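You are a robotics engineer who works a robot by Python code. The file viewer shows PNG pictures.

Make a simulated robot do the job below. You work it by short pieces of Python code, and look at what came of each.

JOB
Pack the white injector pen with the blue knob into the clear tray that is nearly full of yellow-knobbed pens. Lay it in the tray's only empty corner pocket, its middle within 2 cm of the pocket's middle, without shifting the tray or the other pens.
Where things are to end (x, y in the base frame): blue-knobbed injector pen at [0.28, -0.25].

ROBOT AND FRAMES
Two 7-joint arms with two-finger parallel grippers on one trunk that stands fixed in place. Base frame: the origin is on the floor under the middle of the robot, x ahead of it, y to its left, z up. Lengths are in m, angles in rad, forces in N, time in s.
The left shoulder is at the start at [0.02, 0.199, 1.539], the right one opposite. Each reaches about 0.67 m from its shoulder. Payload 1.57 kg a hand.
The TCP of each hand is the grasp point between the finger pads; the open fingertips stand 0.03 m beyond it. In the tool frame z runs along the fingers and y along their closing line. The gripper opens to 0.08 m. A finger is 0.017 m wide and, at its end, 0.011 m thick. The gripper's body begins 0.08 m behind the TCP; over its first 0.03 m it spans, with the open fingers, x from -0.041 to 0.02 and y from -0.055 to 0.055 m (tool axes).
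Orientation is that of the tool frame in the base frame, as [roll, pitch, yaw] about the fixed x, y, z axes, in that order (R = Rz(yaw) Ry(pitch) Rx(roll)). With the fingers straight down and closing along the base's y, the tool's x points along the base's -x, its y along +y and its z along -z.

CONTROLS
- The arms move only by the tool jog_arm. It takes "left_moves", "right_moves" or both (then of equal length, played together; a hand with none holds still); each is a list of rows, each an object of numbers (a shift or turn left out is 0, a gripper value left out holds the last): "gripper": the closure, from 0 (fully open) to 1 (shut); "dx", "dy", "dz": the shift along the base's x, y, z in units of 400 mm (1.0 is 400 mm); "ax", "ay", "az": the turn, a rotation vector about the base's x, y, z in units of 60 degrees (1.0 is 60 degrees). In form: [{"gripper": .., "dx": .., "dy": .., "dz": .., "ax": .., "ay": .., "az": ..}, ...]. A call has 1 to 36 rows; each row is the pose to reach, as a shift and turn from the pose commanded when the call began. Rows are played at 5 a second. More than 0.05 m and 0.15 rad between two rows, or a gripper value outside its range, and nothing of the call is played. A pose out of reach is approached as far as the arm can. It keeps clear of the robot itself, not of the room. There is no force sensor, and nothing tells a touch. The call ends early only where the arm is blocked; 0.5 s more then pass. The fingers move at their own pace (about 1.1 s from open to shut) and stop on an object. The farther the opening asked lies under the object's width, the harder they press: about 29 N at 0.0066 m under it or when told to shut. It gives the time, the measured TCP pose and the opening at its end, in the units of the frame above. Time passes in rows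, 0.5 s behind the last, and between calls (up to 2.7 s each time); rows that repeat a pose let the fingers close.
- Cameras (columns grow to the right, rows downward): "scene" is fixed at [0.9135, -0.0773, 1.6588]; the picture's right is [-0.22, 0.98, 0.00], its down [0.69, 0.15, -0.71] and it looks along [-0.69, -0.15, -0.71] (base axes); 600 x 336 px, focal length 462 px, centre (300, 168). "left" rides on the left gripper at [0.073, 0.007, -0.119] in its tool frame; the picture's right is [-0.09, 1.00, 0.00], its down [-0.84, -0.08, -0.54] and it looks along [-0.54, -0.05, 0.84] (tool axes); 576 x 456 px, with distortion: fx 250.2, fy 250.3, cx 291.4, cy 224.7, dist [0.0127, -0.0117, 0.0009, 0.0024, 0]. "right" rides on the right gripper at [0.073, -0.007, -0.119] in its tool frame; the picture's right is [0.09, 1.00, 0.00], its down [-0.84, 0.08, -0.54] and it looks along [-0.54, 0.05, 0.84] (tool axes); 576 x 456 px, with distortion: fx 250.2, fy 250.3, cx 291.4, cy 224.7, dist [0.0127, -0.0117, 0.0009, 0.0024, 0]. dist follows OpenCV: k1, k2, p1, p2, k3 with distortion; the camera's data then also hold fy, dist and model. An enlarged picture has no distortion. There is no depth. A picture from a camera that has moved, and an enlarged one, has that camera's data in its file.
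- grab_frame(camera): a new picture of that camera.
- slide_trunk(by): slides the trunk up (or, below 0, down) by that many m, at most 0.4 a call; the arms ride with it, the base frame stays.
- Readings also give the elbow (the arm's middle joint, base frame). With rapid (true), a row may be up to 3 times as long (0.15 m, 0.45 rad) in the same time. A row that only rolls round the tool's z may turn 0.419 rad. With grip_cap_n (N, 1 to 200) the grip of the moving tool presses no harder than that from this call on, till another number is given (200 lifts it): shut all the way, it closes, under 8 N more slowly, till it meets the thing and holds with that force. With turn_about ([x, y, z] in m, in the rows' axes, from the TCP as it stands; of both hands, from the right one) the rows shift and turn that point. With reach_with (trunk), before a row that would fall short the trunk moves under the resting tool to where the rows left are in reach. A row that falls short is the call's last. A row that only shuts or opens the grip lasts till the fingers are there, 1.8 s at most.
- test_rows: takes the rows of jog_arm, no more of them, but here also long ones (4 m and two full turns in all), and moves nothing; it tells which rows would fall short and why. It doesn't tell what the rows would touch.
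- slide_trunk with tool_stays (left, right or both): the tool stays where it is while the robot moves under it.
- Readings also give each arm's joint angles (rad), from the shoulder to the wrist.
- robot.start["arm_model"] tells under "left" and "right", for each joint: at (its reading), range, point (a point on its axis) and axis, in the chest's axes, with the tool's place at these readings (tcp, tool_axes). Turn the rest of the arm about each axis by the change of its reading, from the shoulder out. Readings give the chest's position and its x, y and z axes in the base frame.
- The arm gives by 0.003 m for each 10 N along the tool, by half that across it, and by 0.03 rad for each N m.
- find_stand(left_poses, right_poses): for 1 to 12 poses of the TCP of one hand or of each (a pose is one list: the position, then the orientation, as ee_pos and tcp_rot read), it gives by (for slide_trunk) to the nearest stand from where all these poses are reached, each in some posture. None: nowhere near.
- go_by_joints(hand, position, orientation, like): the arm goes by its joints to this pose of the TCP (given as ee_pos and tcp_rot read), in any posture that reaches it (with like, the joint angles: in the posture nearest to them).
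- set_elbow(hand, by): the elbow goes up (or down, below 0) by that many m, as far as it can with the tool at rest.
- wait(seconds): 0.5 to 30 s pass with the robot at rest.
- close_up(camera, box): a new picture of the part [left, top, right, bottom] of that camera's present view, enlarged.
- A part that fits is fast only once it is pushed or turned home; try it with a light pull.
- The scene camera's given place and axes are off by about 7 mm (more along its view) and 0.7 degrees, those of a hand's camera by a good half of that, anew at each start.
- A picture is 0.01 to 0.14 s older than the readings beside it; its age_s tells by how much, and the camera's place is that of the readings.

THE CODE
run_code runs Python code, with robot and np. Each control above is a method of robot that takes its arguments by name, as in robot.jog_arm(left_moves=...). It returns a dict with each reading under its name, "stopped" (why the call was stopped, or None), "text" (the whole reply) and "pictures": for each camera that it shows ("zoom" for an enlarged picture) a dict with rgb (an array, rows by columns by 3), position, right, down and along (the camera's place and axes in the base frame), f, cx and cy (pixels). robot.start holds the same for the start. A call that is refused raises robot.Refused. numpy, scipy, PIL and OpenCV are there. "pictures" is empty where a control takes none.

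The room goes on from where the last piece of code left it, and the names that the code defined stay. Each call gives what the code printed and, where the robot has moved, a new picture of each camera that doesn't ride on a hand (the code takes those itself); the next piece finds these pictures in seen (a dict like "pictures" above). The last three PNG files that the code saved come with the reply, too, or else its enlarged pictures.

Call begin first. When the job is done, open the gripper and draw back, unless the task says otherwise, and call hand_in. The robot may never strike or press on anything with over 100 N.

Request:
begin()

```text
The code runs in /workdir/runs/start0.
time: 0.0
left_ee_pos: [0.3131, 0.2739, 1.2495]
left_tcp_rot: [-3.141, 0.002, 3.141]
left_width: 0.0801
left_joint angles: [0.826, 1.07, -0.96, 1.89, 1.236, -1.613, 0.707]
left_elbow: [0.1288, 0.3955, 1.4599]
right_ee_pos: [0.2424, -0.2513, 1.1731]
right_tcp_rot: [3.141, 0.0, 3.141]
right_width: 0.0802
right_joint angles: [-0.003, 0.707, -0.267, 2.094, 0.698, -1.803, 0.536]
right_elbow: [0.046, -0.3451, 1.3516]
trunk travel left (down, up): [-0.914, 0.326]
chest position: [0.0, -0.0009, 1.539]
chest axes: [[1.0, 0.0, 0.0], [0.0, 1.0, 0.0], [0.0, 0.0, 1.0]]
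at 0 s; pictures: scene
```

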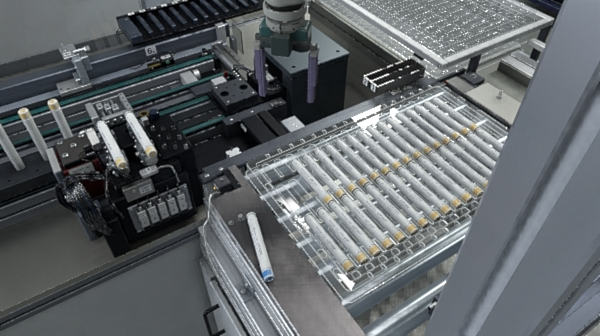

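```python
from PIL import Image
import json
print(robot.start.keys())
print(robot.start['arm_model'])
def save(p,name):
    Image.fromarray(np.asarray(p['rgb']).astype(np.uint8)).save(name)
def info(p):
    return {k:(np.round(v,4).tolist() if not isinstance(v,str) else v) for k,v in p.items() if k!='rgb'}
print(info(robot.start['pictures']['scene']))
r=robot.grab_frame(camera='right'); R0=r['pictures']['right']; save(R0,'r0.png'); print(info(R0))
r=robot.grab_frame(camera='left'); L0=r['pictures']['left']; save(L0,'l0.png'); print(info(L0))
r=robot.close_up(camera='scene',box=[190,130,400,320]); Z0=r['pictures']['zoom']; save(Z0,'z0.png'); print(info(Z0))
```

```text
dict_keys(['stopped', 'text', 'time', 'left_ee_pos', 'left_tcp_rot', 'left_width', 'left_joint angles', 'left_elbow', 'right_ee_pos', 'right_tcp_rot', 'right_width', 'right_joint angles', 'right_elbow', 'trunk travel left (down, up)', 'chest position', 'chest axes', 'pictures', 'arm_model'])
{'left': {'at': [0.82641, 1.06971, -0.95923, 1.89089, 1.23499, -1.61216, 0.70738], 'range': [[-1.15192, 2.96706], [-0.40143, 2.56563], [-2.56563, 2.56563], [0.03491, 2.51327], [-2.86234, 2.86234], [-2.00713, 2.00713], [-3.00197, 3.00197]], 'point': [[0.02, 0.1378, 0.0], [0.02, 0.1989, 0.0], [0.0454, 0.2619, -0.0234], [0.1285, 0.3984, -0.0795], [0.1985, 0.3711, -0.0852], [0.3126, 0.2736, -0.079], [0.3126, 0.2736, -0.134]], 'axis': [[0.0, -1.0, 0.0], [0.6776, 0.0, 0.7355], [-0.3533, -0.8771, 0.3255], [-0.1844, -0.2758, -0.9434], [-0.7594, 0.6493, -0.0414], [-0.6498, -0.7601, -0.0001], [-0.0001, 0.0, 1.0]], 'slides': [False, False, False, False, False, False, False], 'tcp': [0.3126, 0.2737, -0.289], 'tool_axes': [[-1.0, 0.0, -0.0001], [0.0, 1.0, 0.0], [0.0001, 0.0, -1.0]]}, 'right': {'at': [-0.00349, 0.70686, -0.26634, 2.09509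, 0.69761, -1.80293, 0.53651], 'range': [[-1.15192, 2.96706], [-0.40143, 2.56563], [-2.56563, 2.56563], [0.03491, 2.51327], [-2.86234, 2.86234], [-2.00713, 2.00713], [-3.00197, 3.00197]], 'point': [[0.02, -0.1378, 0.0], [0.02, -0.1989, 0.0], [0.0198, -0.2455, -0.0546], [0.0446, -0.349, -0.1865], [0.1163, -0.3259, -0.1898], [0.2418, -0.2511, -0.1552], [0.2418, -0.2511, -0.2102]], 'axis': [[0.0, -1.0, 0.0], [-1.0, 0.0, 0.0035], [-0.0027, -0.6494, -0.7604], [0.2653, -0.7336, 0.6256], [0.836, 0.4983, 0.2299], [0.5119, -0.859, 0.0006], [0.0001, -0.0007, -1.0]], 'slides': [False, False, False, False, False, False, False], 'tcp': [0.2418, -0.2512, -0.3652], 'tool_axes': [[-1.0, -0.0009, -0.0001], [-0.0009, 1.0, -0.0007], [0.0001, -0.0007, -1.0]]}}
{'position': [0.9135, -0.0773, 1.6588], 'right': [-0.2153, 0.9765, 0.0], 'down': [0.6925, 0.1527, -0.7051], 'along': [-0.6886, -0.1518, -0.7091], 'f': 461.6, 'cx': 300.0, 'cy': 168.0, 'age_s': 0.092}
{'position': [0.1688, -0.2569, 1.2923], 'right': [-0.0926, 0.9957, -0.0004], 'down': [0.8369, 0.078, 0.5418], 'along': [0.5395, 0.0499, -0.8405], 'f': 250.2, 'cx': 291.4, 'cy': 224.7, 'fy': 250.3, 'dist': [0.0127, -0.0117, 0.0009, 0.0024, 0.0], 'model': 'radial', 'age_s': 0.026}
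{'position': [0.2388, 0.2801, 1.3669], 'right': [0.0937, 0.9957, -0.0007], 'down': [0.8367, -0.0784, 0.542], 'along': [0.5396, -0.0513, -0.8404], 'f': 250.2, 'cx': 291.4, 'cy': 224.7, 'fy': 250.3, 'dist': [0.0127, -0.0117, 0.0009, 0.0024, 0.0], 'model': 'radial', 'age_s': 0.018}
{'position': [0.9135, -0.0773, 1.6588], 'right': [-0.2153, 0.9765, 0.0], 'down': [0.6925, 0.1527, -0.7051], 'along': [-0.6886, -0.1518, -0.7091], 'f': 816.3, 'cx': 308.8, 'cy': 67.2, 'age_s': 0.092}
at 0 s; pictures: r0.png, l0.png, z0.png
```

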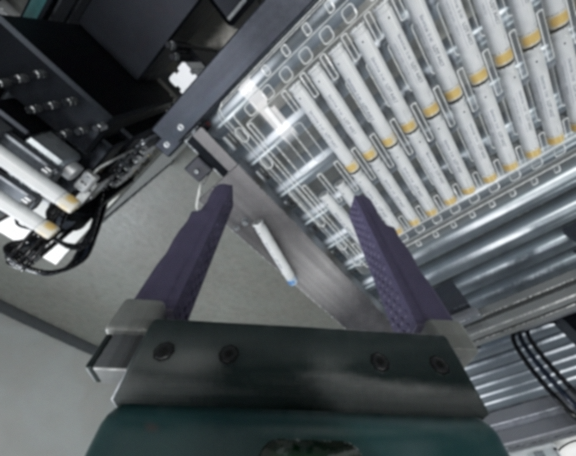

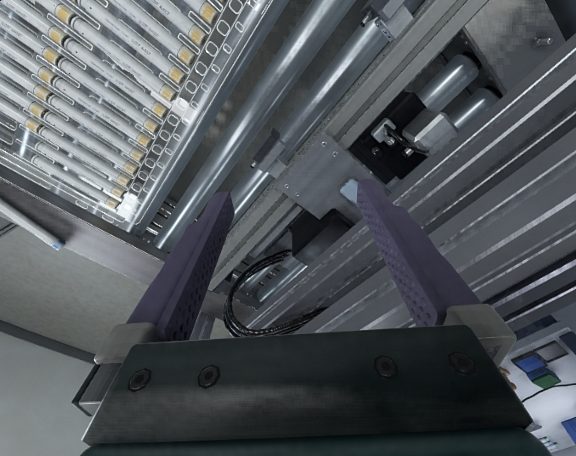

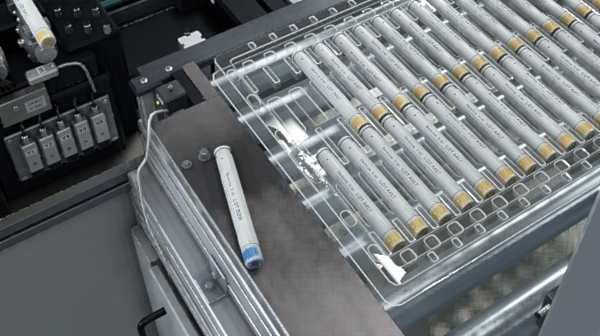

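```python
r=robot.close_up(camera='scene',box=[230,140,350,240]); Z1=r['pictures']['zoom']; save(Z1,'z1.png'); print(info(Z1))
r=robot.close_up(camera='right',box=[190,60,400,226]); Z2=r['pictures']['zoom']; save(Z2,'z2.png'); print(info(Z2))
r=robot.close_up(camera='right',box=[220,195,340,290]); Z3=r['pictures']['zoom']; save(Z3,'z3.png'); print(info(Z3))
```

```text
{'position': [0.9135, -0.0773, 1.6588], 'right': [-0.2153, 0.9765, 0.0], 'down': [0.6925, 0.1527, -0.7051], 'along': [-0.6886, -0.1518, -0.7091], 'f': 1550.9, 'cx': 333.6, 'cy': 94.1, 'age_s': 0.092}
{'position': [0.1688, -0.2569, 1.2923], 'right': [-0.0926, 0.9957, -0.0004], 'down': [0.8369, 0.078, 0.5418], 'along': [0.5395, 0.0499, -0.8405], 'f': 684.8, 'cx': 279.2, 'cy': 450.8, 'age_s': 0.026}
{'position': [0.1688, -0.2569, 1.2923], 'right': [-0.0926, 0.9957, -0.0004], 'down': [0.8369, 0.078, 0.5418], 'along': [0.5395, 0.0499, -0.8405], 'f': 1196.7, 'cx': 343.0, 'cy': 142.3, 'age_s': 0.026}
at 0 s; pictures: z1.png, z2.png, z3.png
```

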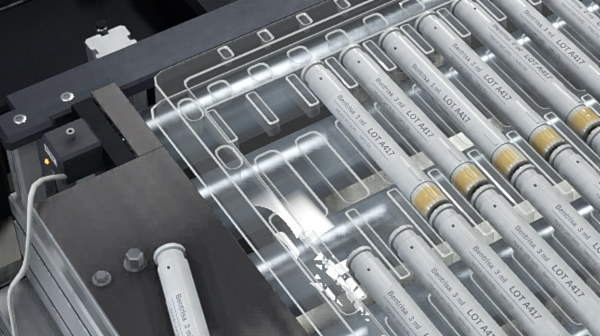

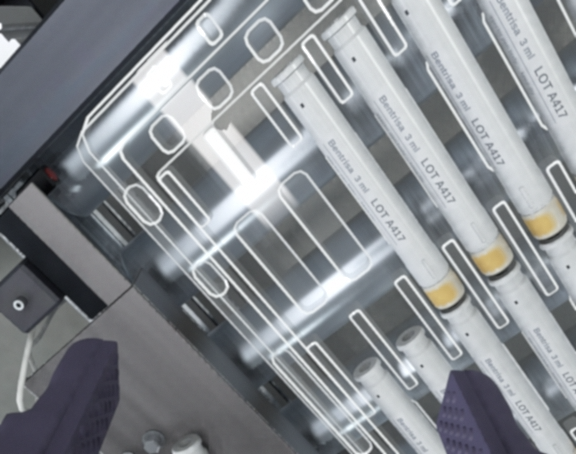

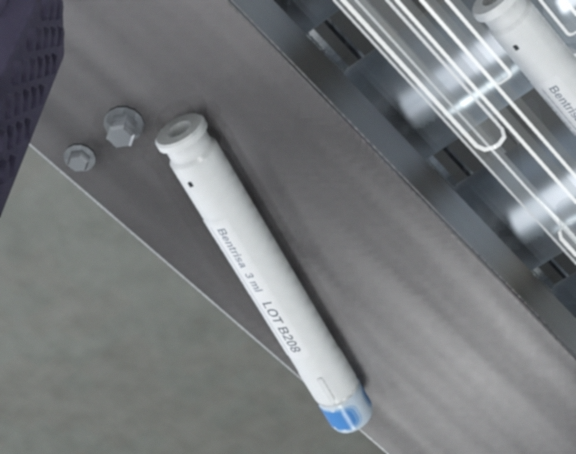

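```python
import cv2
def ray(p,uv):
    u,v=uv
    if 'dist' in p and p.get('dist') is not None:
        K=np.array([[p['f'],0,p['cx']],[0,p.get('fy',p['f']),p['cy']],[0,0,1]])
        x,y=cv2.undistortPoints(np.array([[[u,v]]],float),K,np.array(p['dist'],float))[0,0]
    else:
        x=(u-p['cx'])/p['f']; y=(v-p['cy'])/p.get('fy',p['f'])
    d=x*np.array(p['right'])+y*np.array(p['down'])+np.array(p['along'])
    return np.array(p['position'],float), d/np.linalg.norm(d)
def tri(*obs):
    A=np.zeros((3,3));b=np.zeros(3);rs=[]
    for p,uv in obs:
        o,d=ray(p,uv);M=np.eye(3)-np.outer(d,d);A+=M;b+=M@o;rs.append((o,M))
    X=np.linalg.solve(A,b)
    return X,[np.linalg.norm(M@(X-o)) for o,M in rs]
def onz(p,uv,z):
    o,d=ray(p,uv);return o+d*(z-o[2])/d[2]
def proj(p,X):
    X=np.array(X,float)-np.array(p['position'])
    c=np.array([X@np.array(p['right']),X@np.array(p['down']),X@np.array(p['along'])])
    if 'dist' in p and p.get('dist') is not None:
        K=np.array([[p['f'],0,p['cx']],[0,p.get('fy',p['f']),p['cy']],[0,0,1]])
        return cv2.projectPoints(c.reshape(1,3),np.zeros(3),np.zeros(3),K,np.array(p['dist'],float))[0].ravel()
    return np.array([p['cx']+p['f']*c[0]/c[2],p['cy']+p.get('fy',p['f'])*c[1]/c[2]])
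np.set_printoptions(precision=4,suppress=True)
print('pen cap',tri((Z0,(222,151)),(Z3,(181,133))))
print('pen knob',tri((Z0,(253,262)),(Z3,(349,415))))
print('bolt1',tri((Z1,(134,258)),(Z3,(121,131))))
print('bolt2',tri((Z1,(101,277)),(Z3,(79,159))))
print('pen3 cap',tri((Z1,(314,72)),(Z2,(289,72))))
print('pen3 knob',tri((Z1,(434,205)),(Z2,(448,298))))
print('pen4 cap',tri((Z1,(353,56)),(Z2,(340,26))))
print('pen4 knob',tri((Z1,(473,184)),(Z2,(495,264))))
print('near1 cap',tri((Z1,(359,257)),(Z2,(368,370))))
print('near2 cap',tri((Z1,(402,235)),(Z2,(412,338))))
for p in (Z1,Z2): 
    for z in (0.95,1.0,1.05): print(proj(p,[0.28,-0.25,z]))
```

```text
pen cap (array([ 0.3828, -0.2909,  0.9613]), [np.float64(0.0005328778803591969), np.float64(0.0005328778803591449)])
pen knob (array([ 0.5079, -0.2228,  0.959 ]), [np.float64(0.00029598572964131825), np.float64(0.00029598572964130226)])
bolt1 (array([ 0.3868, -0.3111,  0.9565]), [np.float64(0.00038184265204982735), np.float64(0.00038184265204982236)])
bolt2 (array([ 0.4017, -0.3262,  0.9532]), [np.float64(0.0006409502327062196), np.float64(0.0006409502327062372)])
pen3 cap (array([ 0.1924, -0.25  ,  0.9342]), [np.float64(0.00030803351759488653), np.float64(0.0003080335175948422)])
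pen3 knob (array([ 0.2913, -0.1524,  0.9345]), [np.float64(0.0011135760593992126), np.float64(0.0011135760593992882)])
pen4 cap (array([ 0.1722, -0.2285,  0.9344]), [np.float64(0.001127613678615155), np.float64(0.0011276136786151157)])
pen4 knob (array([ 0.2702, -0.1318,  0.9355]), [np.float64(0.0014698132793952872), np.float64(0.0014698132793952872)])
near1 cap (array([ 0.3392, -0.1889,  0.9325]), [np.float64(0.000506067400063476), np.float64(0.0005060674000634669)])
near2 cap (array([ 0.3171, -0.1671,  0.9325]), [np.float64(0.0007469213187257748), np.float64(0.000746921318725744)])
[281.7739 149.8728]
[279.7973  93.1821]
[277.6639  31.9957]
[272.7269 270.0637]
[271.7932 305.8652]
[270.5622 353.0653]
at 0 s; pictures: none, as the robot has not moved
```

```python
from scipy.spatial.transform import Rotation as Rot
last=robot.start
def Rdown(deg): return Rot.from_euler('z',deg,degrees=True)*Rot.from_matrix(np.diag([-1.,1,-1]))
cmd={'p':np.array(robot.start['right_ee_pos']),'R':Rot.from_euler('xyz',robot.start['right_tcp_rot'])}
def mkrows(p,R,step=0.03,astep=0.1,g=None,hold=0):
    dp=np.array(p)-cmd['p']; rv=(R*cmd['R'].inv()).as_rotvec()
    n=int(max(1,np.ceil(np.linalg.norm(dp)/step),np.ceil(np.linalg.norm(rv)/astep)))
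    rows=[]
    for i in list(range(1,n+1))+[n]*hold:
        s=i/n
        d=dict(zip(['dx','dy','dz'],(dp*s/0.4).tolist())); d.update(zip(['ax','ay','az'],(rv*s/(np.pi/3)).tolist()))
        if g is not None: d['gripper']=g
        rows.append(d)
    return rows
def show(r):
    Rm=Rot.from_euler('xyz',r['right_tcp_rot'])
    print('t',r['time'],'stopped',r['stopped'],'pos',r['right_ee_pos'],'rot',r['right_tcp_rot'],'w',r['right_width'],'elbow',r['right_elbow'],'chest',r['chest position'] if 'chest position' in r else None)
    print('   err',np.array(r['right_ee_pos'])-cmd['p'],(Rm*cmd['R'].inv()).as_rotvec())
def move(p,R=None,step=0.03,astep=0.1,g=None,hold=1,**kw):
    global last
    if R is None: R=cmd['R']
    r=robot.jog_arm(right_moves=mkrows(p,R,step,astep,g,hold),**kw)
    cmd['p']=np.array(p,float); cmd['R']=R
    last=r; show(r); return r
for p,a in (([0.445,-0.257,0.98],28.6),([0.283,-0.244,0.955],44.6),([0.283,-0.244,1.06],44.6)):
    print(robot.test_rows(right_moves=mkrows(p,Rdown(a)))['text'])
```

```text
right hand would fall short: row 7, 8, 9, 10 (row 7: the arm is stretched; short by 0.006 m and 0.017 rad; the last pose is in reach with the trunk moved by -0.2 m; with reach_with the robot looks for a place from which the rows are in reach)
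every row is in reach
every row is in reach
at 0 s; pictures: scene
```

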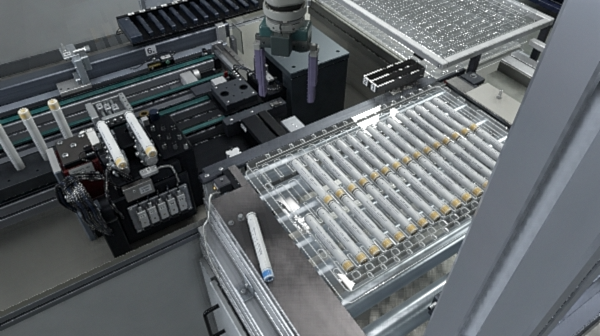

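```python
move([0.265,-0.262,1.07],Rdown(44.6),step=0.02,hold=2)
def grab(name,cam='right'):
    p=robot.grab_frame(camera=cam)['pictures'][cam]; save(p,name); return p
def zoom(box,name,cam='right'):
    p=robot.close_up(camera=cam,box=box)['pictures']['zoom']; save(p,name); return p
R1=grab('r1.png'); print(info(R1))
Z4=zoom([180,50,440,256],'z4.png')
```

```text
t 2.1 stopped None pos [0.2644, -0.2613, 1.0708] rot [3.139, 0.002, -2.363] w 0.0802 elbow [0.0695, -0.341, 1.3498] chest [0.0, -0.0009, 1.539]
   err [-0.0006  0.0007  0.0008] [0.0033 0.0004 0.0002]
{'position': [0.2175, -0.3167, 1.1894], 'right': [-0.7655, 0.6435, 0.0016], 'down': [0.5411, 0.6422, 0.5429], 'along': [0.3484, 0.4165, -0.8397], 'f': 250.2, 'cx': 291.4, 'cy': 224.7, 'fy': 250.3, 'dist': [0.0127, -0.0117, 0.0009, 0.0024, 0.0], 'model': 'radial', 'age_s': 0.039}
at 2 s; pictures: scene, r1.png, z4.png
```

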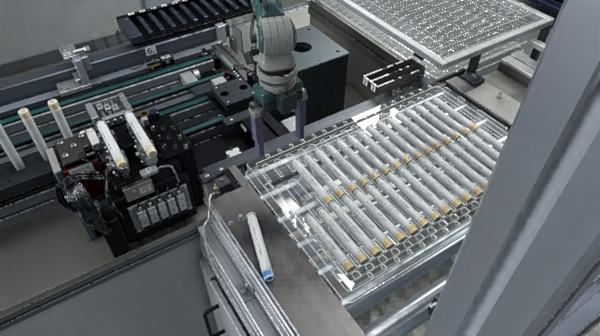

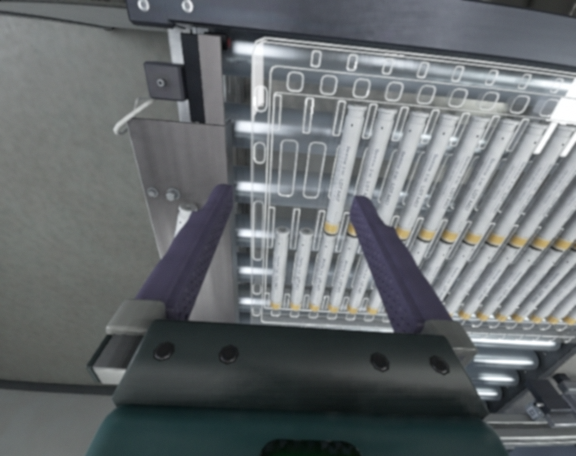

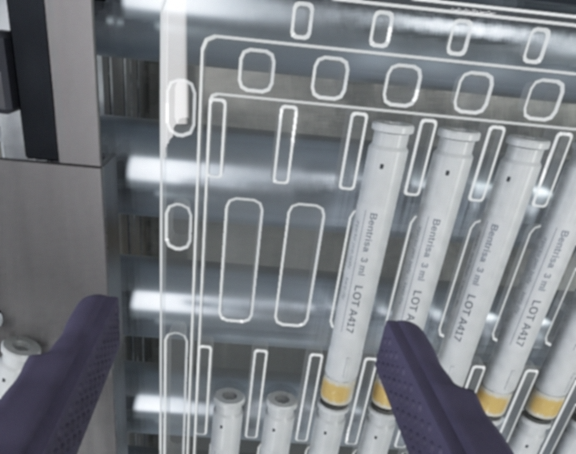

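```python
A1=zoom([240,70,380,181],'a1.png')
A2=zoom([240,150,380,261],'a2.png')
u=np.array([np.cos(np.radians(44.6)),np.sin(np.radians(44.6)),0]); v=np.array([u[1],-u[0],0])
move(np.array([0.265,-0.262,1.07])+0.06*v+0.0*u,step=0.02,hold=2)
R2=grab('r2.png')
for X in ([0.283,-0.244,0.934],np.array([0.283,-0.244,0.934])-0.09*u,np.array([0.283,-0.244,0.934])+0.08*u): print(proj(R2,X))
```

```text
t 3.4 stopped None pos [0.306, -0.3049, 1.0715] rot [3.137, 0.002, -2.364] w 0.0802 elbow [0.1023, -0.3376, 1.361] chest [0.0, -0.0009, 1.539]
   err [-0.0011 -0.0002  0.0015] [ 0.0047  0.0018 -0.0008]
[342.2968 176.6229]
[362.9491  81.4856]
[329.4624 236.3612]
at 3 s; pictures: scene, a1.png, a2.png, r2.png
```

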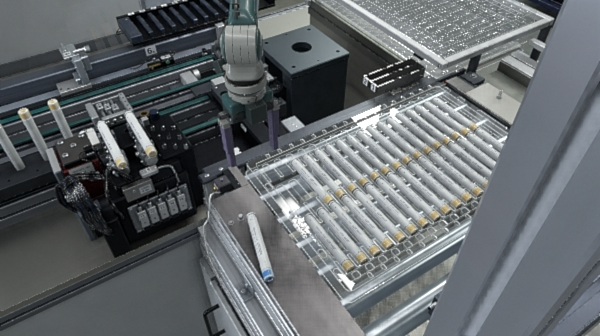

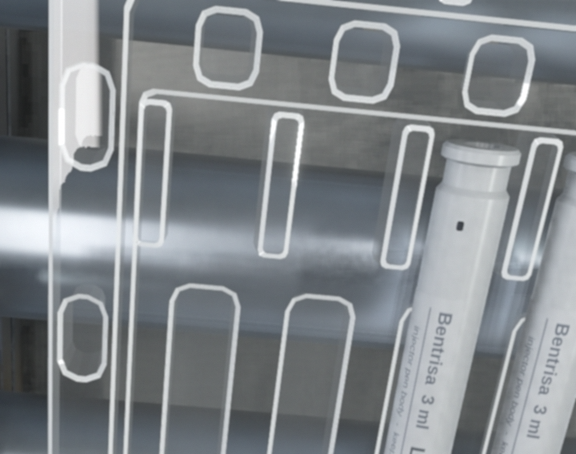

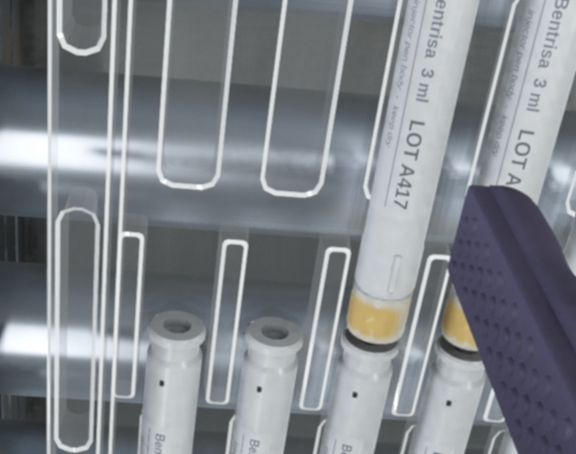

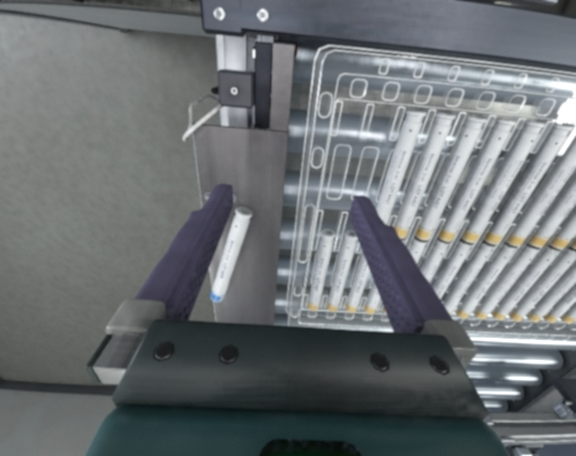

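```python
B1=zoom([295,70,435,181],'b1.png')
move(np.array([0.265,-0.262,1.07])-0.075*v+0.0*u,step=0.02,hold=2)
R3=grab('r3.png')
for X in ([0.283,-0.244,0.934],np.array([0.283,-0.244,0.934])-0.09*u,np.array([0.283,-0.244,0.934])+0.08*u): print(proj(R3,X))
C1=zoom([160,70,300,181],'c1.png')
C2=zoom([160,150,300,261],'c2.png')
```

```text
t 5.3 stopped None pos [0.2109, -0.2085, 1.071] rot [3.139, 0.002, -2.364] w 0.0802 elbow [0.0371, -0.3357, 1.34] chest [0.0, -0.0009, 1.539]
   err [-0.0014  0.0001  0.001 ] [ 0.0033  0.0004 -0.0008]
[216.9448 165.252 ]
[209.5846  64.5727]
[221.5916 227.9538]
at 5 s; pictures: scene, r3.png, c1.png, c2.png
```

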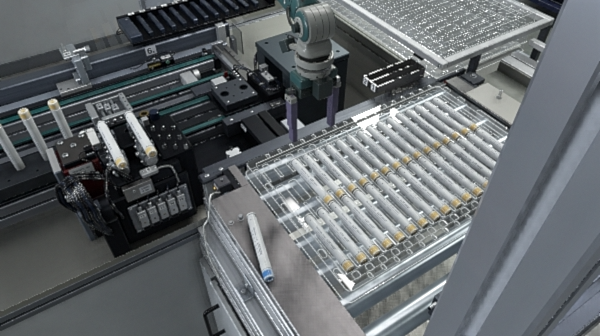

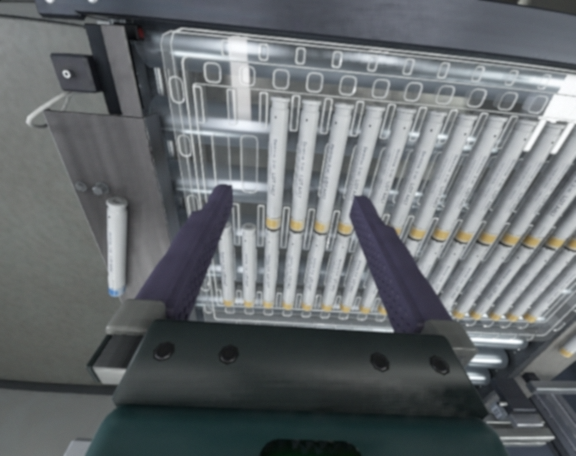

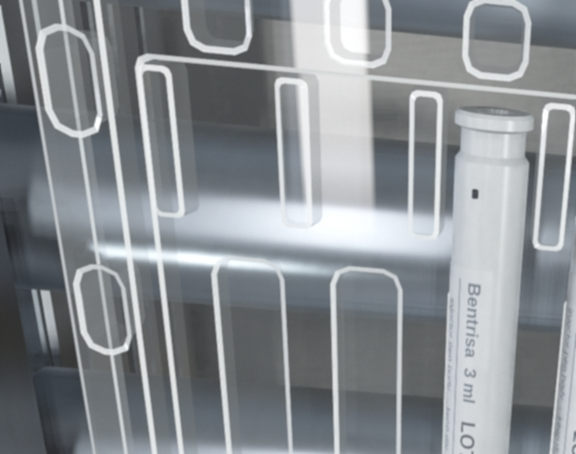

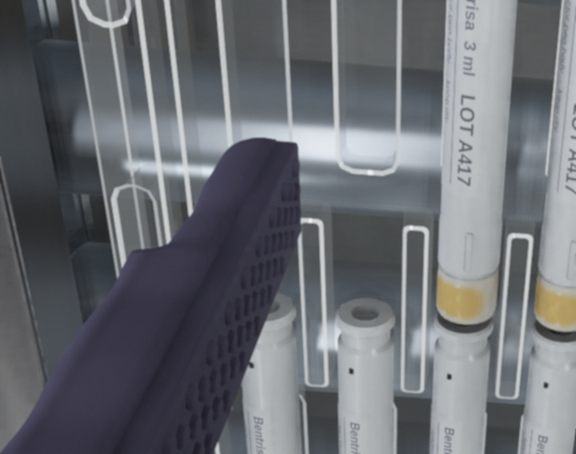

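View /workdir/runs/start0/b1.png

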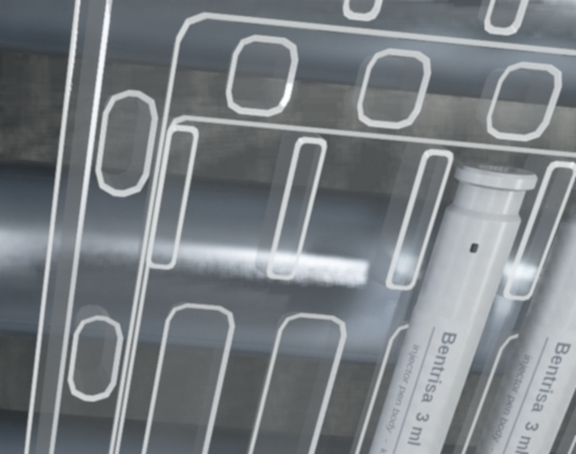

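```python
def T(name,*obs):
    X,e=tri(*obs); print(f"{name:14s}",X,'u %.4f v %.4f'%(X@u,X@v),'res',np.round(np.array(e)*1000,1)); return X
T('rib0 top',(A1,(156,101)),(B1,(184,128)),(C1,(155,68)))
T('rib0 bot',(A1,(150,245)),(B1,(162,267)),(C1,(171,215)))
T('rib1 top',(A1,(288,115)),(B1,(311,140)),(C1,(292,79)))
T('rib1 bot',(A1,(272,257)),(B1,(281,277)),(C1,(299,225)))
T('rib2 top',(A1,(419,127)),(B1,(437,152)),(C1,(426,92)))
T('rib2 bot',(A1,(395,268)),(B1,(400,288)),(C1,(426,236)))
T('floor1 top',(A1,(205,286)),(B1,(202,306)),(C1,(247,259)))
T('floor2 top',(A1,(320,296)),(B1,(314,315)),(C1,(367,268)))
T('floor2 bot',(A2,(292,194)),(C2,(367,173)))
T('inner corner',(A1,(146,92)),(B1,(177,119)),(C1,(142,57)))
T('oval1 top',(A1,(88,64)),(B1,(131,92)),(C1,(63,26)))
T('oval1 bot',(A1,(86,169)),(B1,(121,194)),(C1,(80,135)))
T('oval2 top',(A1,(83,296)),(B1,(98,317)),(C1,(98,266)))
T('oval2 bot',(A1,(81,380)),(B1,(92,399)),(C1,(110,353)))
T('sq1 bot',(A1,(226,87)),(B1,(258,113)),(C1,(220,52)))
T('pen3 dot',(A1,(459.5,226)),(B1,(473.5,248)),(C1,(475,194)))
T('pen3 cap',(A1,(481,148)),(B1,(496,171)),(C1,(494,112)))
T('ribm2 top',(A2,(235,241)),(C2,(311,220)))
T('ribm2 bot',(A2,(219,403)),(C2,(317,386)))
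T('ribm3 top',(A2,(338,249)),(C2,(416,228)))
T('ribm3 bot',(A2,(312,409)),(C2,(413,392)))
T('near2 cap',(A2,(274,329)),(C2,(365,313)))
T('near2 dot',(A2,(258.5,390)),(C2,(351,371)))
T('near3 dot',(A2,(354.5,395)),(C2,(449,377)))
T('pen3 knobend',(A2,(376,330)),(C2,(465,310)))
for nm,p,uv in (('near1 cap',A2,(177,324)),('floor1 bot',A2,(188,187))):
    for z in (0.925,0.93,0.935):
        X=onz(p,uv,z); print(nm,X,X@u,X@v)
```

```text
rib0 top       [ 0.2434 -0.3053  0.9231] u -0.0411 v 0.3883 res [0.3 0.2 0.1]
rib0 bot       [ 0.2656 -0.2827  0.9238] u -0.0094 v 0.3878 res [0.3 0.3 0.1]
rib1 top       [ 0.2216 -0.2834  0.9218] u -0.0412 v 0.3574 res [0.5 0.2 0.3]
rib1 bot       [ 0.244  -0.2607  0.9224] u -0.0093 v 0.3570 res [0.7 0.4 0.3]
rib2 top       [ 0.1997 -0.2614  0.9215] u -0.0414 v 0.3264 res [0.3 0.1 0.2]
rib2 bot       [ 0.222  -0.2383  0.9216] u -0.0093 v 0.3256 res [0.6 0.3 0.3]
floor1 top     [ 0.2636 -0.2639  0.9117] u 0.0024 v 0.3730 res [0.4 0.4 0.2]
floor2 top     [ 0.2418 -0.2418  0.9102] u 0.0024 v 0.3419 res [0.6 0.4 0.2]
floor2 bot     [ 0.2881 -0.1951  0.914 ] u 0.0682 v 0.3412 res [0.2 0.2]
inner corner   [ 0.2436 -0.3083  0.9245] u -0.0430 v 0.3906 res [0.4 0.2 0.2]
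oval1 top      [ 0.2489 -0.3211  0.9344] u -0.0483 v 0.4034 res [0.4 0.2 0.2]
oval1 bot      [ 0.2633 -0.3059  0.9359] u -0.0273 v 0.4026 res [0.5 0.4 0.2]
oval2 top      [ 0.2844 -0.2859  0.9341] u 0.0018 v 0.4032 res [0.3 0.3 0. ]
oval2 bot      [ 0.2981 -0.2711  0.9371] u 0.0220 v 0.4024 res [0.6 0.5 0.3]
sq1 bot        [ 0.2288 -0.2974  0.9262] u -0.0459 v 0.3724 res [0.4 0.4 0.1]
pen3 dot       [ 0.2046 -0.2385  0.9289] u -0.0218 v 0.3135 res [0.3 0.4 0.1]
pen3 cap       [ 0.1906 -0.2479  0.9206] u -0.0384 v 0.3104 res [0.5 0.2 0.3]
ribm2 top      [ 0.3092 -0.1965  0.9203] u 0.0822 v 0.3570 res [0.1 0.1]
ribm2 bot      [ 0.3506 -0.1545  0.9243] u 0.1411 v 0.3561 res [0.3 0.3]
ribm3 top      [ 0.2871 -0.1744  0.9205] u 0.0820 v 0.3258 res [0.2 0.2]
ribm3 bot      [ 0.3293 -0.1318  0.9228] u 0.1420 v 0.3251 res [0.3 0.3]
near2 cap      [ 0.3207 -0.1629  0.9195] u 0.1140 v 0.3412 res [0.6 0.6]
near2 dot      [ 0.3352 -0.1531  0.9284] u 0.1312 v 0.3444 res [0.1 0.1]
near3 dot      [ 0.3132 -0.1312  0.928 ] u 0.1309 v 0.3133 res [0.2 0.2]
pen3 knobend   [ 0.2947 -0.1443  0.9228] u 0.1085 v 0.3096 res [0.1 0.1]
near1 cap [ 0.34   -0.1875  0.925 ] 0.1104111245190682 0.3722235369765701
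near1 cap [ 0.3377 -0.19    0.93  ] 0.10704657589199569 0.37233687662890047
near1 cap [ 0.3353 -0.1924  0.935 ] 0.10368202726492315 0.37245021628123076
floor1 bot [ 0.3065 -0.221   0.925 ] 0.06308171370067876 0.3726027431954767
floor1 bot [ 0.3049 -0.2228  0.93  ] 0.06061219931752436 0.37270891177710147
floor1 bot [ 0.3032 -0.2246  0.935 ] 0.05814268493436998 0.3728150803587263
at 5 s; pictures: none, as the robot has not moved
```

```python
from scipy.ndimage import map_coordinates
from scipy.signal import find_peaks
import matplotlib
matplotlib.use('Agg')
import matplotlib.pyplot as plt
def projN(p,X):
    X=np.asarray(X,float)-np.array(p['position'])
    c=np.stack([X@np.array(p['right']),X@np.array(p['down']),X@np.array(p['along'])],-1)
    return np.stack([p['cx']+p['f']*c[...,0]/c[...,2],p['cy']+p.get('fy',p['f'])*c[...,1]/c[...,2]],-1)
vs=np.arange(0.32,0.43,0.0002); zs=np.arange(0.95,0.895,-0.0002)
V,Zz=np.meshgrid(vs,zs)
fig,ax=plt.subplots(2,1,figsize=(12,12))
for k,us in enumerate((np.arange(-0.022,-0.012,0.001),np.arange(0.008,0.018,0.001))):
    im=np.zeros(V.shape+(3,))
    for i,p in enumerate((A1,B1,C1)):
        g=np.asarray(p['rgb'],float).min(-1)
        for uu in us:
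            X=uu*u+V[...,None]*v+Zz[...,None]*np.array([0,0,1.])
            q=projN(p,X); im[...,i]+=map_coordinates(g,[q[...,1],q[...,0]],order=1)/len(us)
    ax[k].imshow(np.clip((im-60)/170,0,1),extent=[vs[0],vs[-1],zs[-1],zs[0]]); ax[k].grid(alpha=.3)
plt.tight_layout(); plt.savefig('prof.png',dpi=90)
```

```text
Traceback (most recent call last):
  File "code9", line 4, in <module>
    import matplotlib
ModuleNotFoundError: No module named 'matplotlib'
at 5 s; pictures: none, as the robot has not moved
```

```python
from scipy.ndimage import map_coordinates
def projN(p,X):
    X=np.asarray(X,float)-np.array(p['position'])
    c=np.stack([X@np.array(p['right']),X@np.array(p['down']),X@np.array(p['along'])],-1)
    return np.stack([p['cx']+p['f']*c[...,0]/c[...,2],p['cy']+p.get('fy',p['f'])*c[...,1]/c[...,2]],-1)
vs=np.arange(0.32,0.43,0.0001); zs=np.arange(0.95,0.895,-0.0001)
V,Zz=np.meshgrid(vs,zs)
outs=[]
for k,us in enumerate((np.arange(-0.022,-0.012,0.001),np.arange(0.008,0.018,0.001))):
    im=np.zeros(V.shape+(3,))
    for i,p in enumerate((A1,B1,C1)):
        g=np.asarray(p['rgb'],float).min(-1)
        for uu in us:
            X=uu*u+V[...,None]*v+Zz[...,None]*np.array([0,0,1.])
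            q=projN(p,X); im[...,i]+=map_coordinates(g,[q[...,1],q[...,0]],order=1)/len(us)
    im=(np.clip((im-60)/170,0,1)*255).astype(np.uint8).copy()
    for vv in np.arange(0.32,0.43,0.01):
        x=int(round((vv-0.32)/0.0001)); cv2.line(im,(x,0),(x,im.shape[0]),(90,90,90),1); cv2.putText(im,'%.2f'%vv,(x+2,12),0,0.45,(255,255,0),1)
    for zz in np.arange(0.90,0.95,0.01):
        y=int(round((0.95-zz)/0.0001)); cv2.line(im,(0,y),(im.shape[1],y),(90,90,90),1); cv2.putText(im,'%.2f'%zz,(2,y-2),0,0.45,(255,255,0),1)
    outs.append(im)
Image.fromarray(np.vstack(outs)).save('prof.png')
```

```text
at 5 s; pictures: prof.png
```

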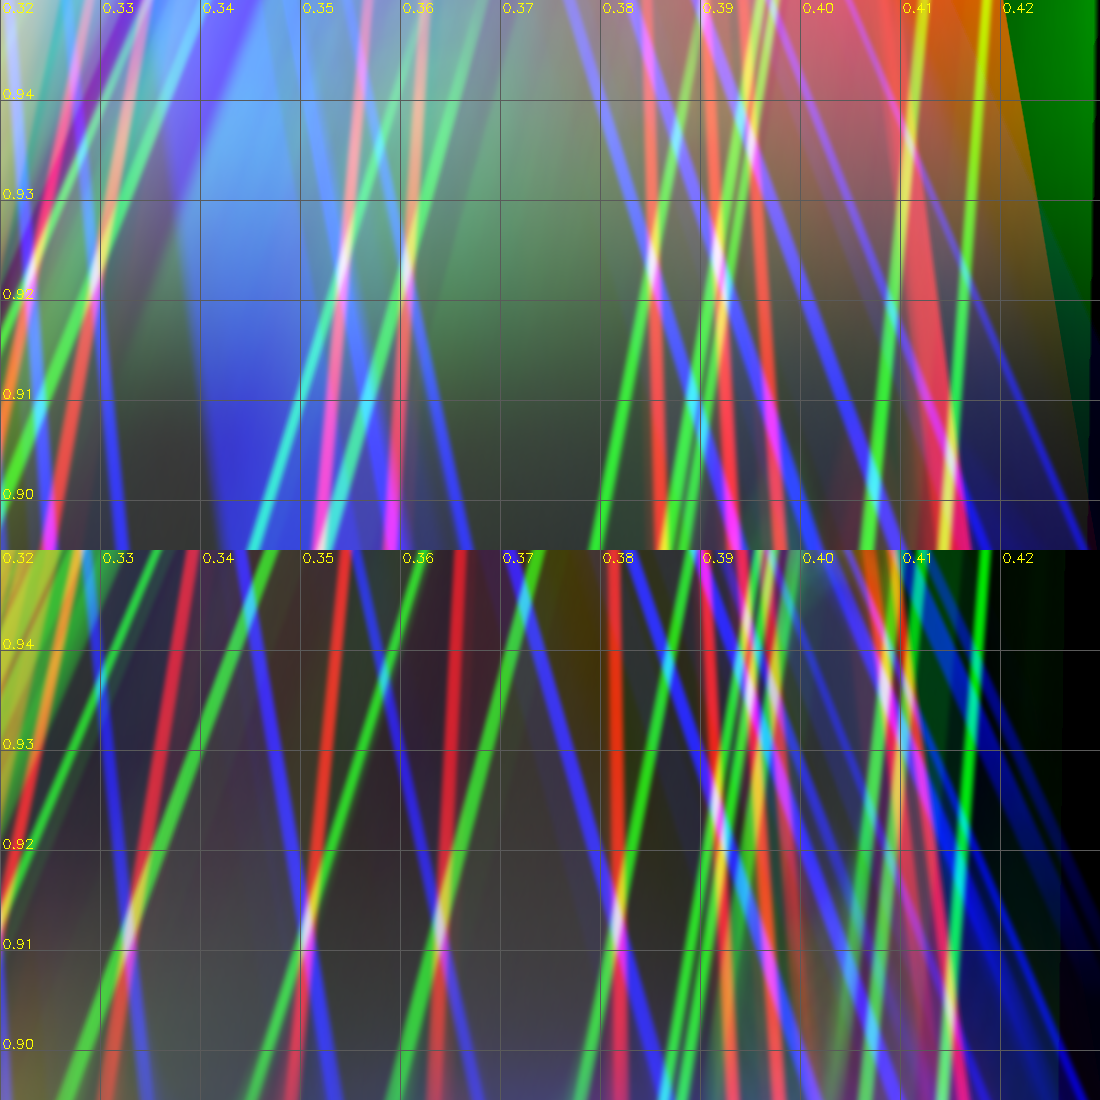

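```python
cmdL={'p':np.array(robot.start['left_ee_pos']),'R':Rot.from_euler('xyz',robot.start['left_tcp_rot'])}
def mkrowsL(p,R,**k):
    global cmd
    c=cmd; cmd=cmdL
    try: return mkrows(p,R,**k)
    finally: cmd=c
for a in (-100,-130,130):
  for t in (0,25):
    R=Rot.from_euler('z',a,degrees=True)*Rot.from_euler('y',-t,degrees=True)*Rdown(0)
    print(a,t,robot.test_rows(left_moves=mkrowsL(cmdL['p'],R,astep=0.14))['text'])
print(robot.find_stand(right_poses=[[0.445,-0.257,0.972]+list(Rdown(28.6).as_euler('xyz')),[0.445,-0.257,1.06]+list(Rdown(28.6).as_euler('xyz'))])['text'])
```

```text
-100 0 every row is in reach
-100 25 every row is in reach
-130 0 every row is in reach
-130 25 every row is in reach
130 0 every row is in reach
130 25 every row is in reach
by: -0.3
at 5 s; pictures: scene
```

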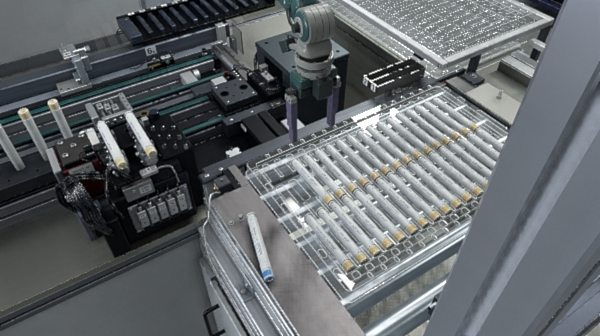

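```python
def moveL(p,R,step=0.03,astep=0.12,hold=1):
    r=robot.jog_arm(left_moves=mkrowsL(p,R,step=step,astep=astep,hold=hold))
    cmdL['p']=np.array(p,float); cmdL['R']=R
    print(r['stopped'],r['left_ee_pos'],r['left_tcp_rot'],r['left_elbow'],r['left_joint angles']); return r
moveL(cmdL['p'],Rdown(-120))
L1=grab('l1.png','left'); print(info(L1))
for z in (0.9,1.0,1.1,1.2,1.3): print(z,proj(L1,[0,0,z]))
```

```text
None [0.3129, 0.2743, 1.2493] [-3.139, 0.0, 1.046] [0.1298, 0.4018, 1.4668] [0.916, 1.096, -1.079, 1.89, 1.269, -1.562, -1.374]
{'position': [0.354, 0.3335, 1.3682], 'right': [0.8155, -0.5787, -0.0009], 'down': [-0.4861, -0.6859, 0.5416], 'along': [-0.3141, -0.4412, -0.8406], 'f': 250.2, 'cx': 291.4, 'cy': 224.7, 'fy': 250.3, 'dist': [0.0127, -0.0117, 0.0009, 0.0024, 0.0], 'model': 'radial', 'age_s': 0.029}
0.9 [254.8585 281.2854]
1.0 [249.4122 313.6489]
1.1 [242.0857 357.3774]
1.2 [231.7816 419.4836]
1.3 [216.8305 512.1344]
at 9 s; pictures: scene, l1.png
```

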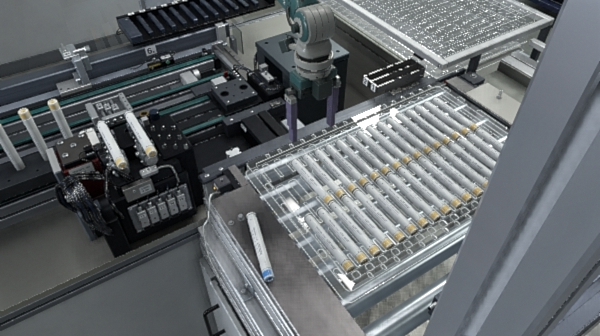

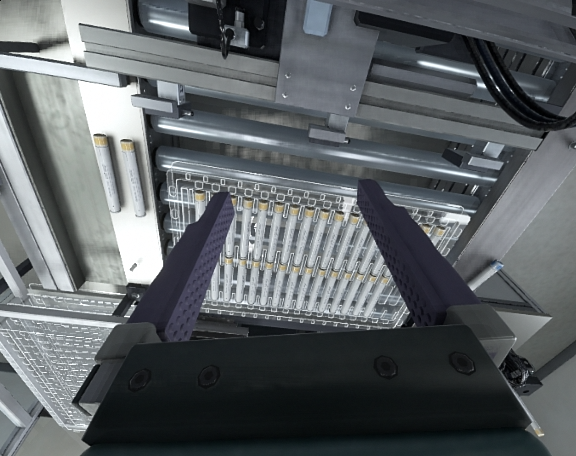

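```python
R=Rot.from_euler('z',-88,degrees=True)*Rot.from_euler('y',-25,degrees=True)*Rdown(0)
pL=np.array([0.313,0.274,1.46])+0.21*R.as_matrix()[:,2]
print(pL,robot.test_rows(left_moves=mkrowsL(pL,R))['text'])
moveL(pL,R)
L2=grab('l2.png','left'); print(info(L2))
for z in (0.9,1.0,1.1,1.2,1.3,1.4): print(z,proj(L2,[0,0,z]))
```

```text
[0.3161 0.1853 1.2697] every row is in reach
None [0.3155, 0.1852, 1.2715] [-3.141, 0.435, 1.611] [0.1284, 0.397, 1.4615] [0.833, 1.075, -0.965, 1.897, 1.564, -1.316, -0.853]
{'position': [0.317, 0.3016, 1.3476], 'right': [0.9982, -0.0433, 0.04], 'down': [-0.057, -0.5327, 0.8444], 'along': [-0.0153, -0.8452, -0.5343], 'f': 250.2, 'cx': 291.4, 'cy': 224.7, 'fy': 250.3, 'dist': [0.0127, -0.0117, 0.0009, 0.0024, 0.0], 'model': 'radial', 'age_s': 0.026}
0.9 [130.69   124.9193]
1.0 [113.6319 160.3666]
1.1 [ 91.993  205.4864]
1.2 [ 63.8199 264.808 ]
1.3 [ 26.839  345.4976]
1.4 [-15.5752 453.7401]
at 11 s; pictures: scene, l2.png
```

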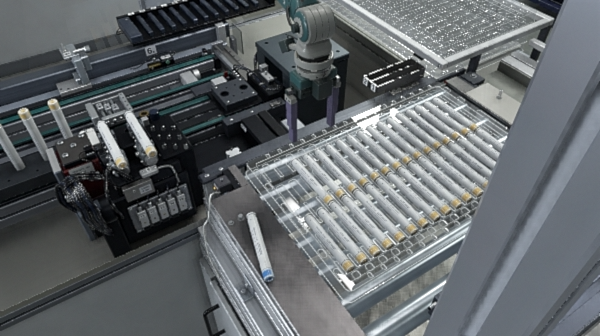

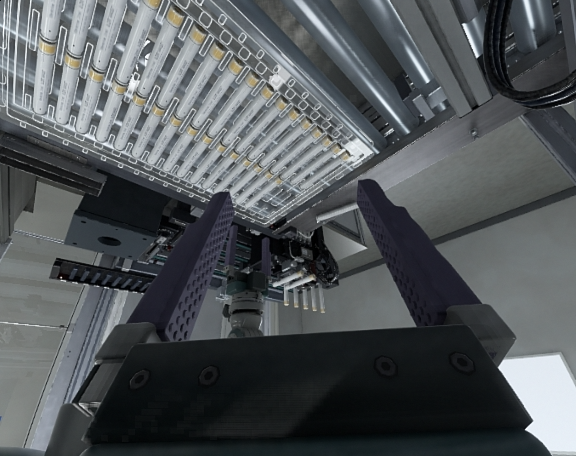

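```python
moveL(np.array(robot.start['left_ee_pos']),Rdown(0))
move([0.30,-0.27,1.10],Rdown(28.6),step=0.025)
r=robot.slide_trunk(by=-0.12,tool_stays='both'); print(r['text'])
```

```text
None [0.3125, 0.2736, 1.2493] [-3.142, 0.001, -3.137] [0.1283, 0.403, 1.4605] [0.84, 1.072, -0.979, 1.888, 1.239, -1.6, 0.714]
t 15.9 stopped None pos [0.3, -0.2704, 1.1022] rot [3.137, -0.001, -2.638] w 0.0802 elbow [0.0912, -0.3307, 1.3551] chest [-0.0007, 0.0004, 1.5389]
   err [ 0.     -0.0004  0.0022] [0.0035 0.0031 0.0044]
time: 18.4
left_ee_pos: [0.3131, 0.2721, 1.2502]
left_tcp_rot: [-3.141, 0.004, -3.14]
left_width: 0.0801
left_joint angles: [1.162, 1.073, -0.876, 1.936, 1.501, -1.943, 0.78]
left_elbow: [0.1475, 0.4004, 1.38]
right_ee_pos: [0.2988, -0.2715, 1.1012]
right_tcp_rot: [-3.139, 0.0, -2.639]
right_width: 0.0802
right_joint angles: [0.344, 0.777, -0.354, 1.918, 0.883, -1.885, 0.016]
right_elbow: [0.1019, -0.36, 1.26]
trunk travel left (down, up): [-0.794, 0.446]
chest position: [-0.0004, 0.0004, 1.4179]
chest axes: [[1.0, 0.0, 0.0001], [0.0, 1.0, 0.0], [-0.0001, 0.0, 1.0]]
at 18 s; pictures: scene
```

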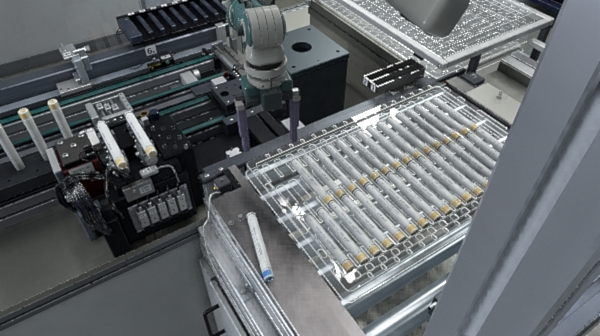

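```python
cmd['p']=np.array([0.30,-0.27,1.10])
def Rg(yaw,pitch=0,roll=0):
    # pitch>0: fingers point outward along the pen; roll>0: fingers point to the pen's right (+v)
    return Rot.from_euler('z',yaw,degrees=True)*Rot.from_euler('y',-pitch,degrees=True)*Rot.from_euler('x',-roll,degrees=True)*Rdown(0)
print(Rg(44.6,0,20).as_matrix()[:,2]@v)
for pt in (0,10,20):
    print(pt,robot.test_rows(right_moves=mkrows([0.445,-0.257,0.968],Rg(28.6,pt)))['text'])
S1=zoom([340,0,560,123],'s1.png','scene')
Image.fromarray(cv2.resize(np.asarray(L1['rgb'])[240:456,0:220],None,fx=4,fy=4,interpolation=cv2.INTER_CUBIC)).save('l1c.png')
```

```text
0.34202014332566877
0 right hand would fall short: row 7 (row 7: the arm is stretched; short by 0.029 m and 0.0 rad; the last pose is in reach with the trunk moved by -0.2 m; with reach_with the robot looks for a place from which the rows are in reach)
10 right hand would fall short: row 7 (row 7: the arm is stretched; short by 0.005 m and 0.0 rad; the last pose is in reach with the trunk moved by -0.1 m; with reach_with the robot looks for a place from which the rows are in reach)
20 every row is in reach
at 18 s; pictures: scene, s1.png, l1c.png
```

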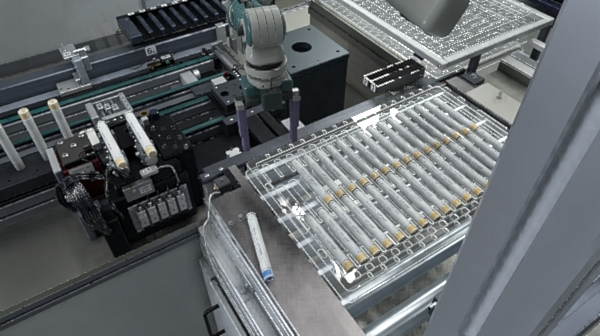

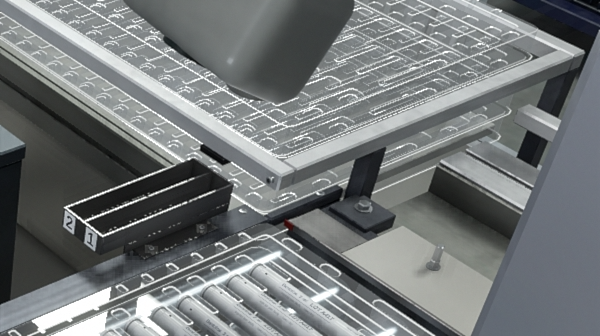

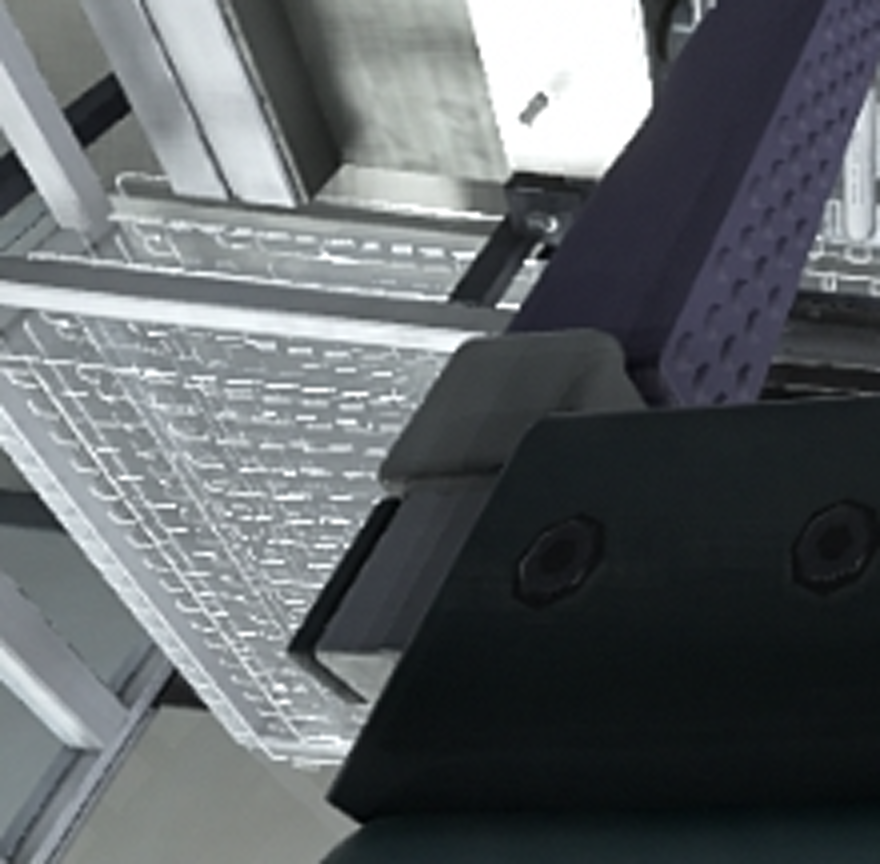

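```python
Xb=T('foot bolt',(S1,(364,205)),(L1,(135.4,295.8)))
Xp=T('pin',(S1,(441,246)),(L1,(131.3,269.5)))
Xt=T('post top',(S1,(372,150)),(L1,(117.5,316)))
# frame edge line: intersect scene rays with plane through L1 line
o1,d1=ray(L1,(0,240+282/4)); _,d2=ray(L1,(480/4,240+338/4)); n=np.cross(d1,d2)
for uv in ((292,168),(430,114),(582,54)):
    o,d=ray(S1,uv); print(o+d*((o1-o)@n)/(d@n))
for uv in ((278,103),(235,88),(300,92),(165,40),(352,12)):
    o,d=ray(S1,uv); print(uv,[ (o+d*(x-o[0])/d[0]).round(3).tolist() for x in (0.08,0.04,0,-0.04)])
```

```text
foot bolt      [-0.2551  0.1595  0.9311] u -0.0696 v -0.2927 res [1.5 1.5]
pin            [-0.1715  0.2236  0.9459] u 0.0349 v -0.2797 res [0.7 0.7]
post top       [-0.2906  0.158   0.9743] u -0.0960 v -0.3165 res [2.1 2.1]
[-0.169   0.0693  1.0135]
[-0.2933  0.2021  1.0166]
[-0.4506  0.3671  1.019 ]
(278, 103) [[0.08, 0.015, 1.211], [0.04, 0.02, 1.19], [0.0, 0.024, 1.168], [-0.04, 0.028, 1.147]]
(235, 88) [[0.08, -0.016, 1.219], [0.04, -0.013, 1.198], [0.0, -0.01, 1.177], [-0.04, -0.007, 1.156]]
(300, 92) [[0.08, 0.028, 1.221], [0.04, 0.033, 1.2], [-0.0, 0.038, 1.179], [-0.04, 0.043, 1.158]]
(165, 40) [[0.08, -0.069, 1.249], [0.04, -0.068, 1.229], [0.0, -0.068, 1.21], [-0.04, -0.067, 1.19]]
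(352, 12) [[0.08, 0.048, 1.281], [0.04, 0.054, 1.263], [0.0, 0.06, 1.245], [-0.04, 0.066, 1.227]]
at 18 s; pictures: none, as the robot has not moved
```

```python
T('screw',(L0,(324,143)),(L1,(286,89)))
T('screw',(L0,(335,154)),(L1,(289,76)))
T('blue',(L0,(348,188)),(L1,(316,30)))
r=robot.slide_trunk(by=-0.09,tool_stays='both'); print(r['text'])
```

```text
screw          [0.3331 0.3157 1.0221] u 0.4589 v 0.0092 res [0.5 0.5]
screw          [0.344  0.3264 1.0414] u 0.4741 v 0.0091 res [0.9 0.9]
blue           [0.3895 0.343  1.0512] u 0.5181 v 0.0292 res [0.6 0.6]
time: 19.3
left_ee_pos: [0.313, 0.2721, 1.2499]
left_tcp_rot: [-3.141, 0.002, -3.14]
left_width: 0.0801
left_joint angles: [1.19, 1.065, -0.866, 1.927, 1.52, -1.974, 0.785]
left_elbow: [0.1497, 0.3981, 1.3778]
left hand out of reach, approached as far as the arm can: row 1
right_ee_pos: [0.2986, -0.2712, 1.1012]
right_tcp_rot: [-3.139, 0.0, -2.639]
right_width: 0.0802
right_joint angles: [0.361, 0.782, -0.344, 1.937, 0.904, -1.918, 0.03]
right_elbow: [0.1033, -0.3615, 1.2509]
trunk travel left (down, up): [-0.783, 0.457]
chest position: [-0.0003, -0.0008, 1.4082]
chest axes: [[1.0, 0.0, 0.0001], [0.0, 1.0, 0.0], [-0.0001, 0.0, 1.0]]
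at 19 s; pictures: scene
```

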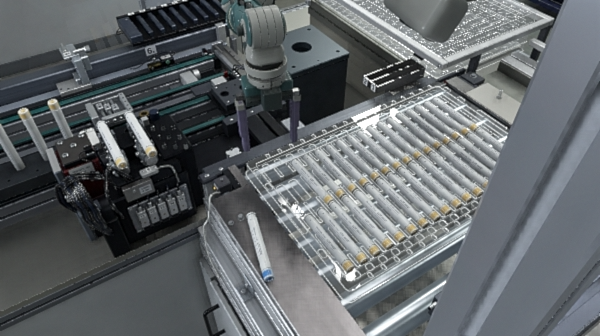

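```python
move([0.39,-0.285,1.06],Rg(28.6),step=0.025)
r=robot.slide_trunk(by=-0.08,tool_stays='right'); print(r['text'])
R4=grab('r4.png')
for X in ([0.3828,-0.2909,0.948],[0.5079,-0.2228,0.948]): print(proj(R4,X))
```

```text
t 20.5 stopped None pos [0.3875, -0.2857, 1.0623] rot [-3.141, -0.005, -2.639] w 0.0802 elbow [0.1715, -0.3211, 1.2674] chest [-0.0001, -0.0003, 1.4076]
   err [-0.0025 -0.0007  0.0023] [-0.0029  0.0041  0.0034]
time: 22.4
left_ee_pos: [0.3139, 0.2727, 1.1693]
left_tcp_rot: [-3.141, 0.002, -3.14]
left_width: 0.0801
left_joint angles: [1.189, 1.065, -0.864, 1.927, 1.52, -1.974, 0.787]
left_elbow: [0.1483, 0.395, 1.29]
right_ee_pos: [0.3884, -0.2877, 1.0619]
right_tcp_rot: [-3.138, 0.0, -2.641]
right_width: 0.0802
right_joint angles: [0.822, 0.658, -0.511, 1.422, 0.878, -1.929, -0.183]
right_elbow: [0.1791, -0.3341, 1.2079]
trunk travel left (down, up): [-0.703, 0.537]
chest position: [-0.0001, 0.0003, 1.3283]
chest axes: [[1.0, 0.0, 0.0], [0.0, 1.0, 0.0], [0.0, 0.0, 1.0]]
[290.6427 147.5306]
[279.673  263.3002]
at 22 s; pictures: scene, r4.png
```

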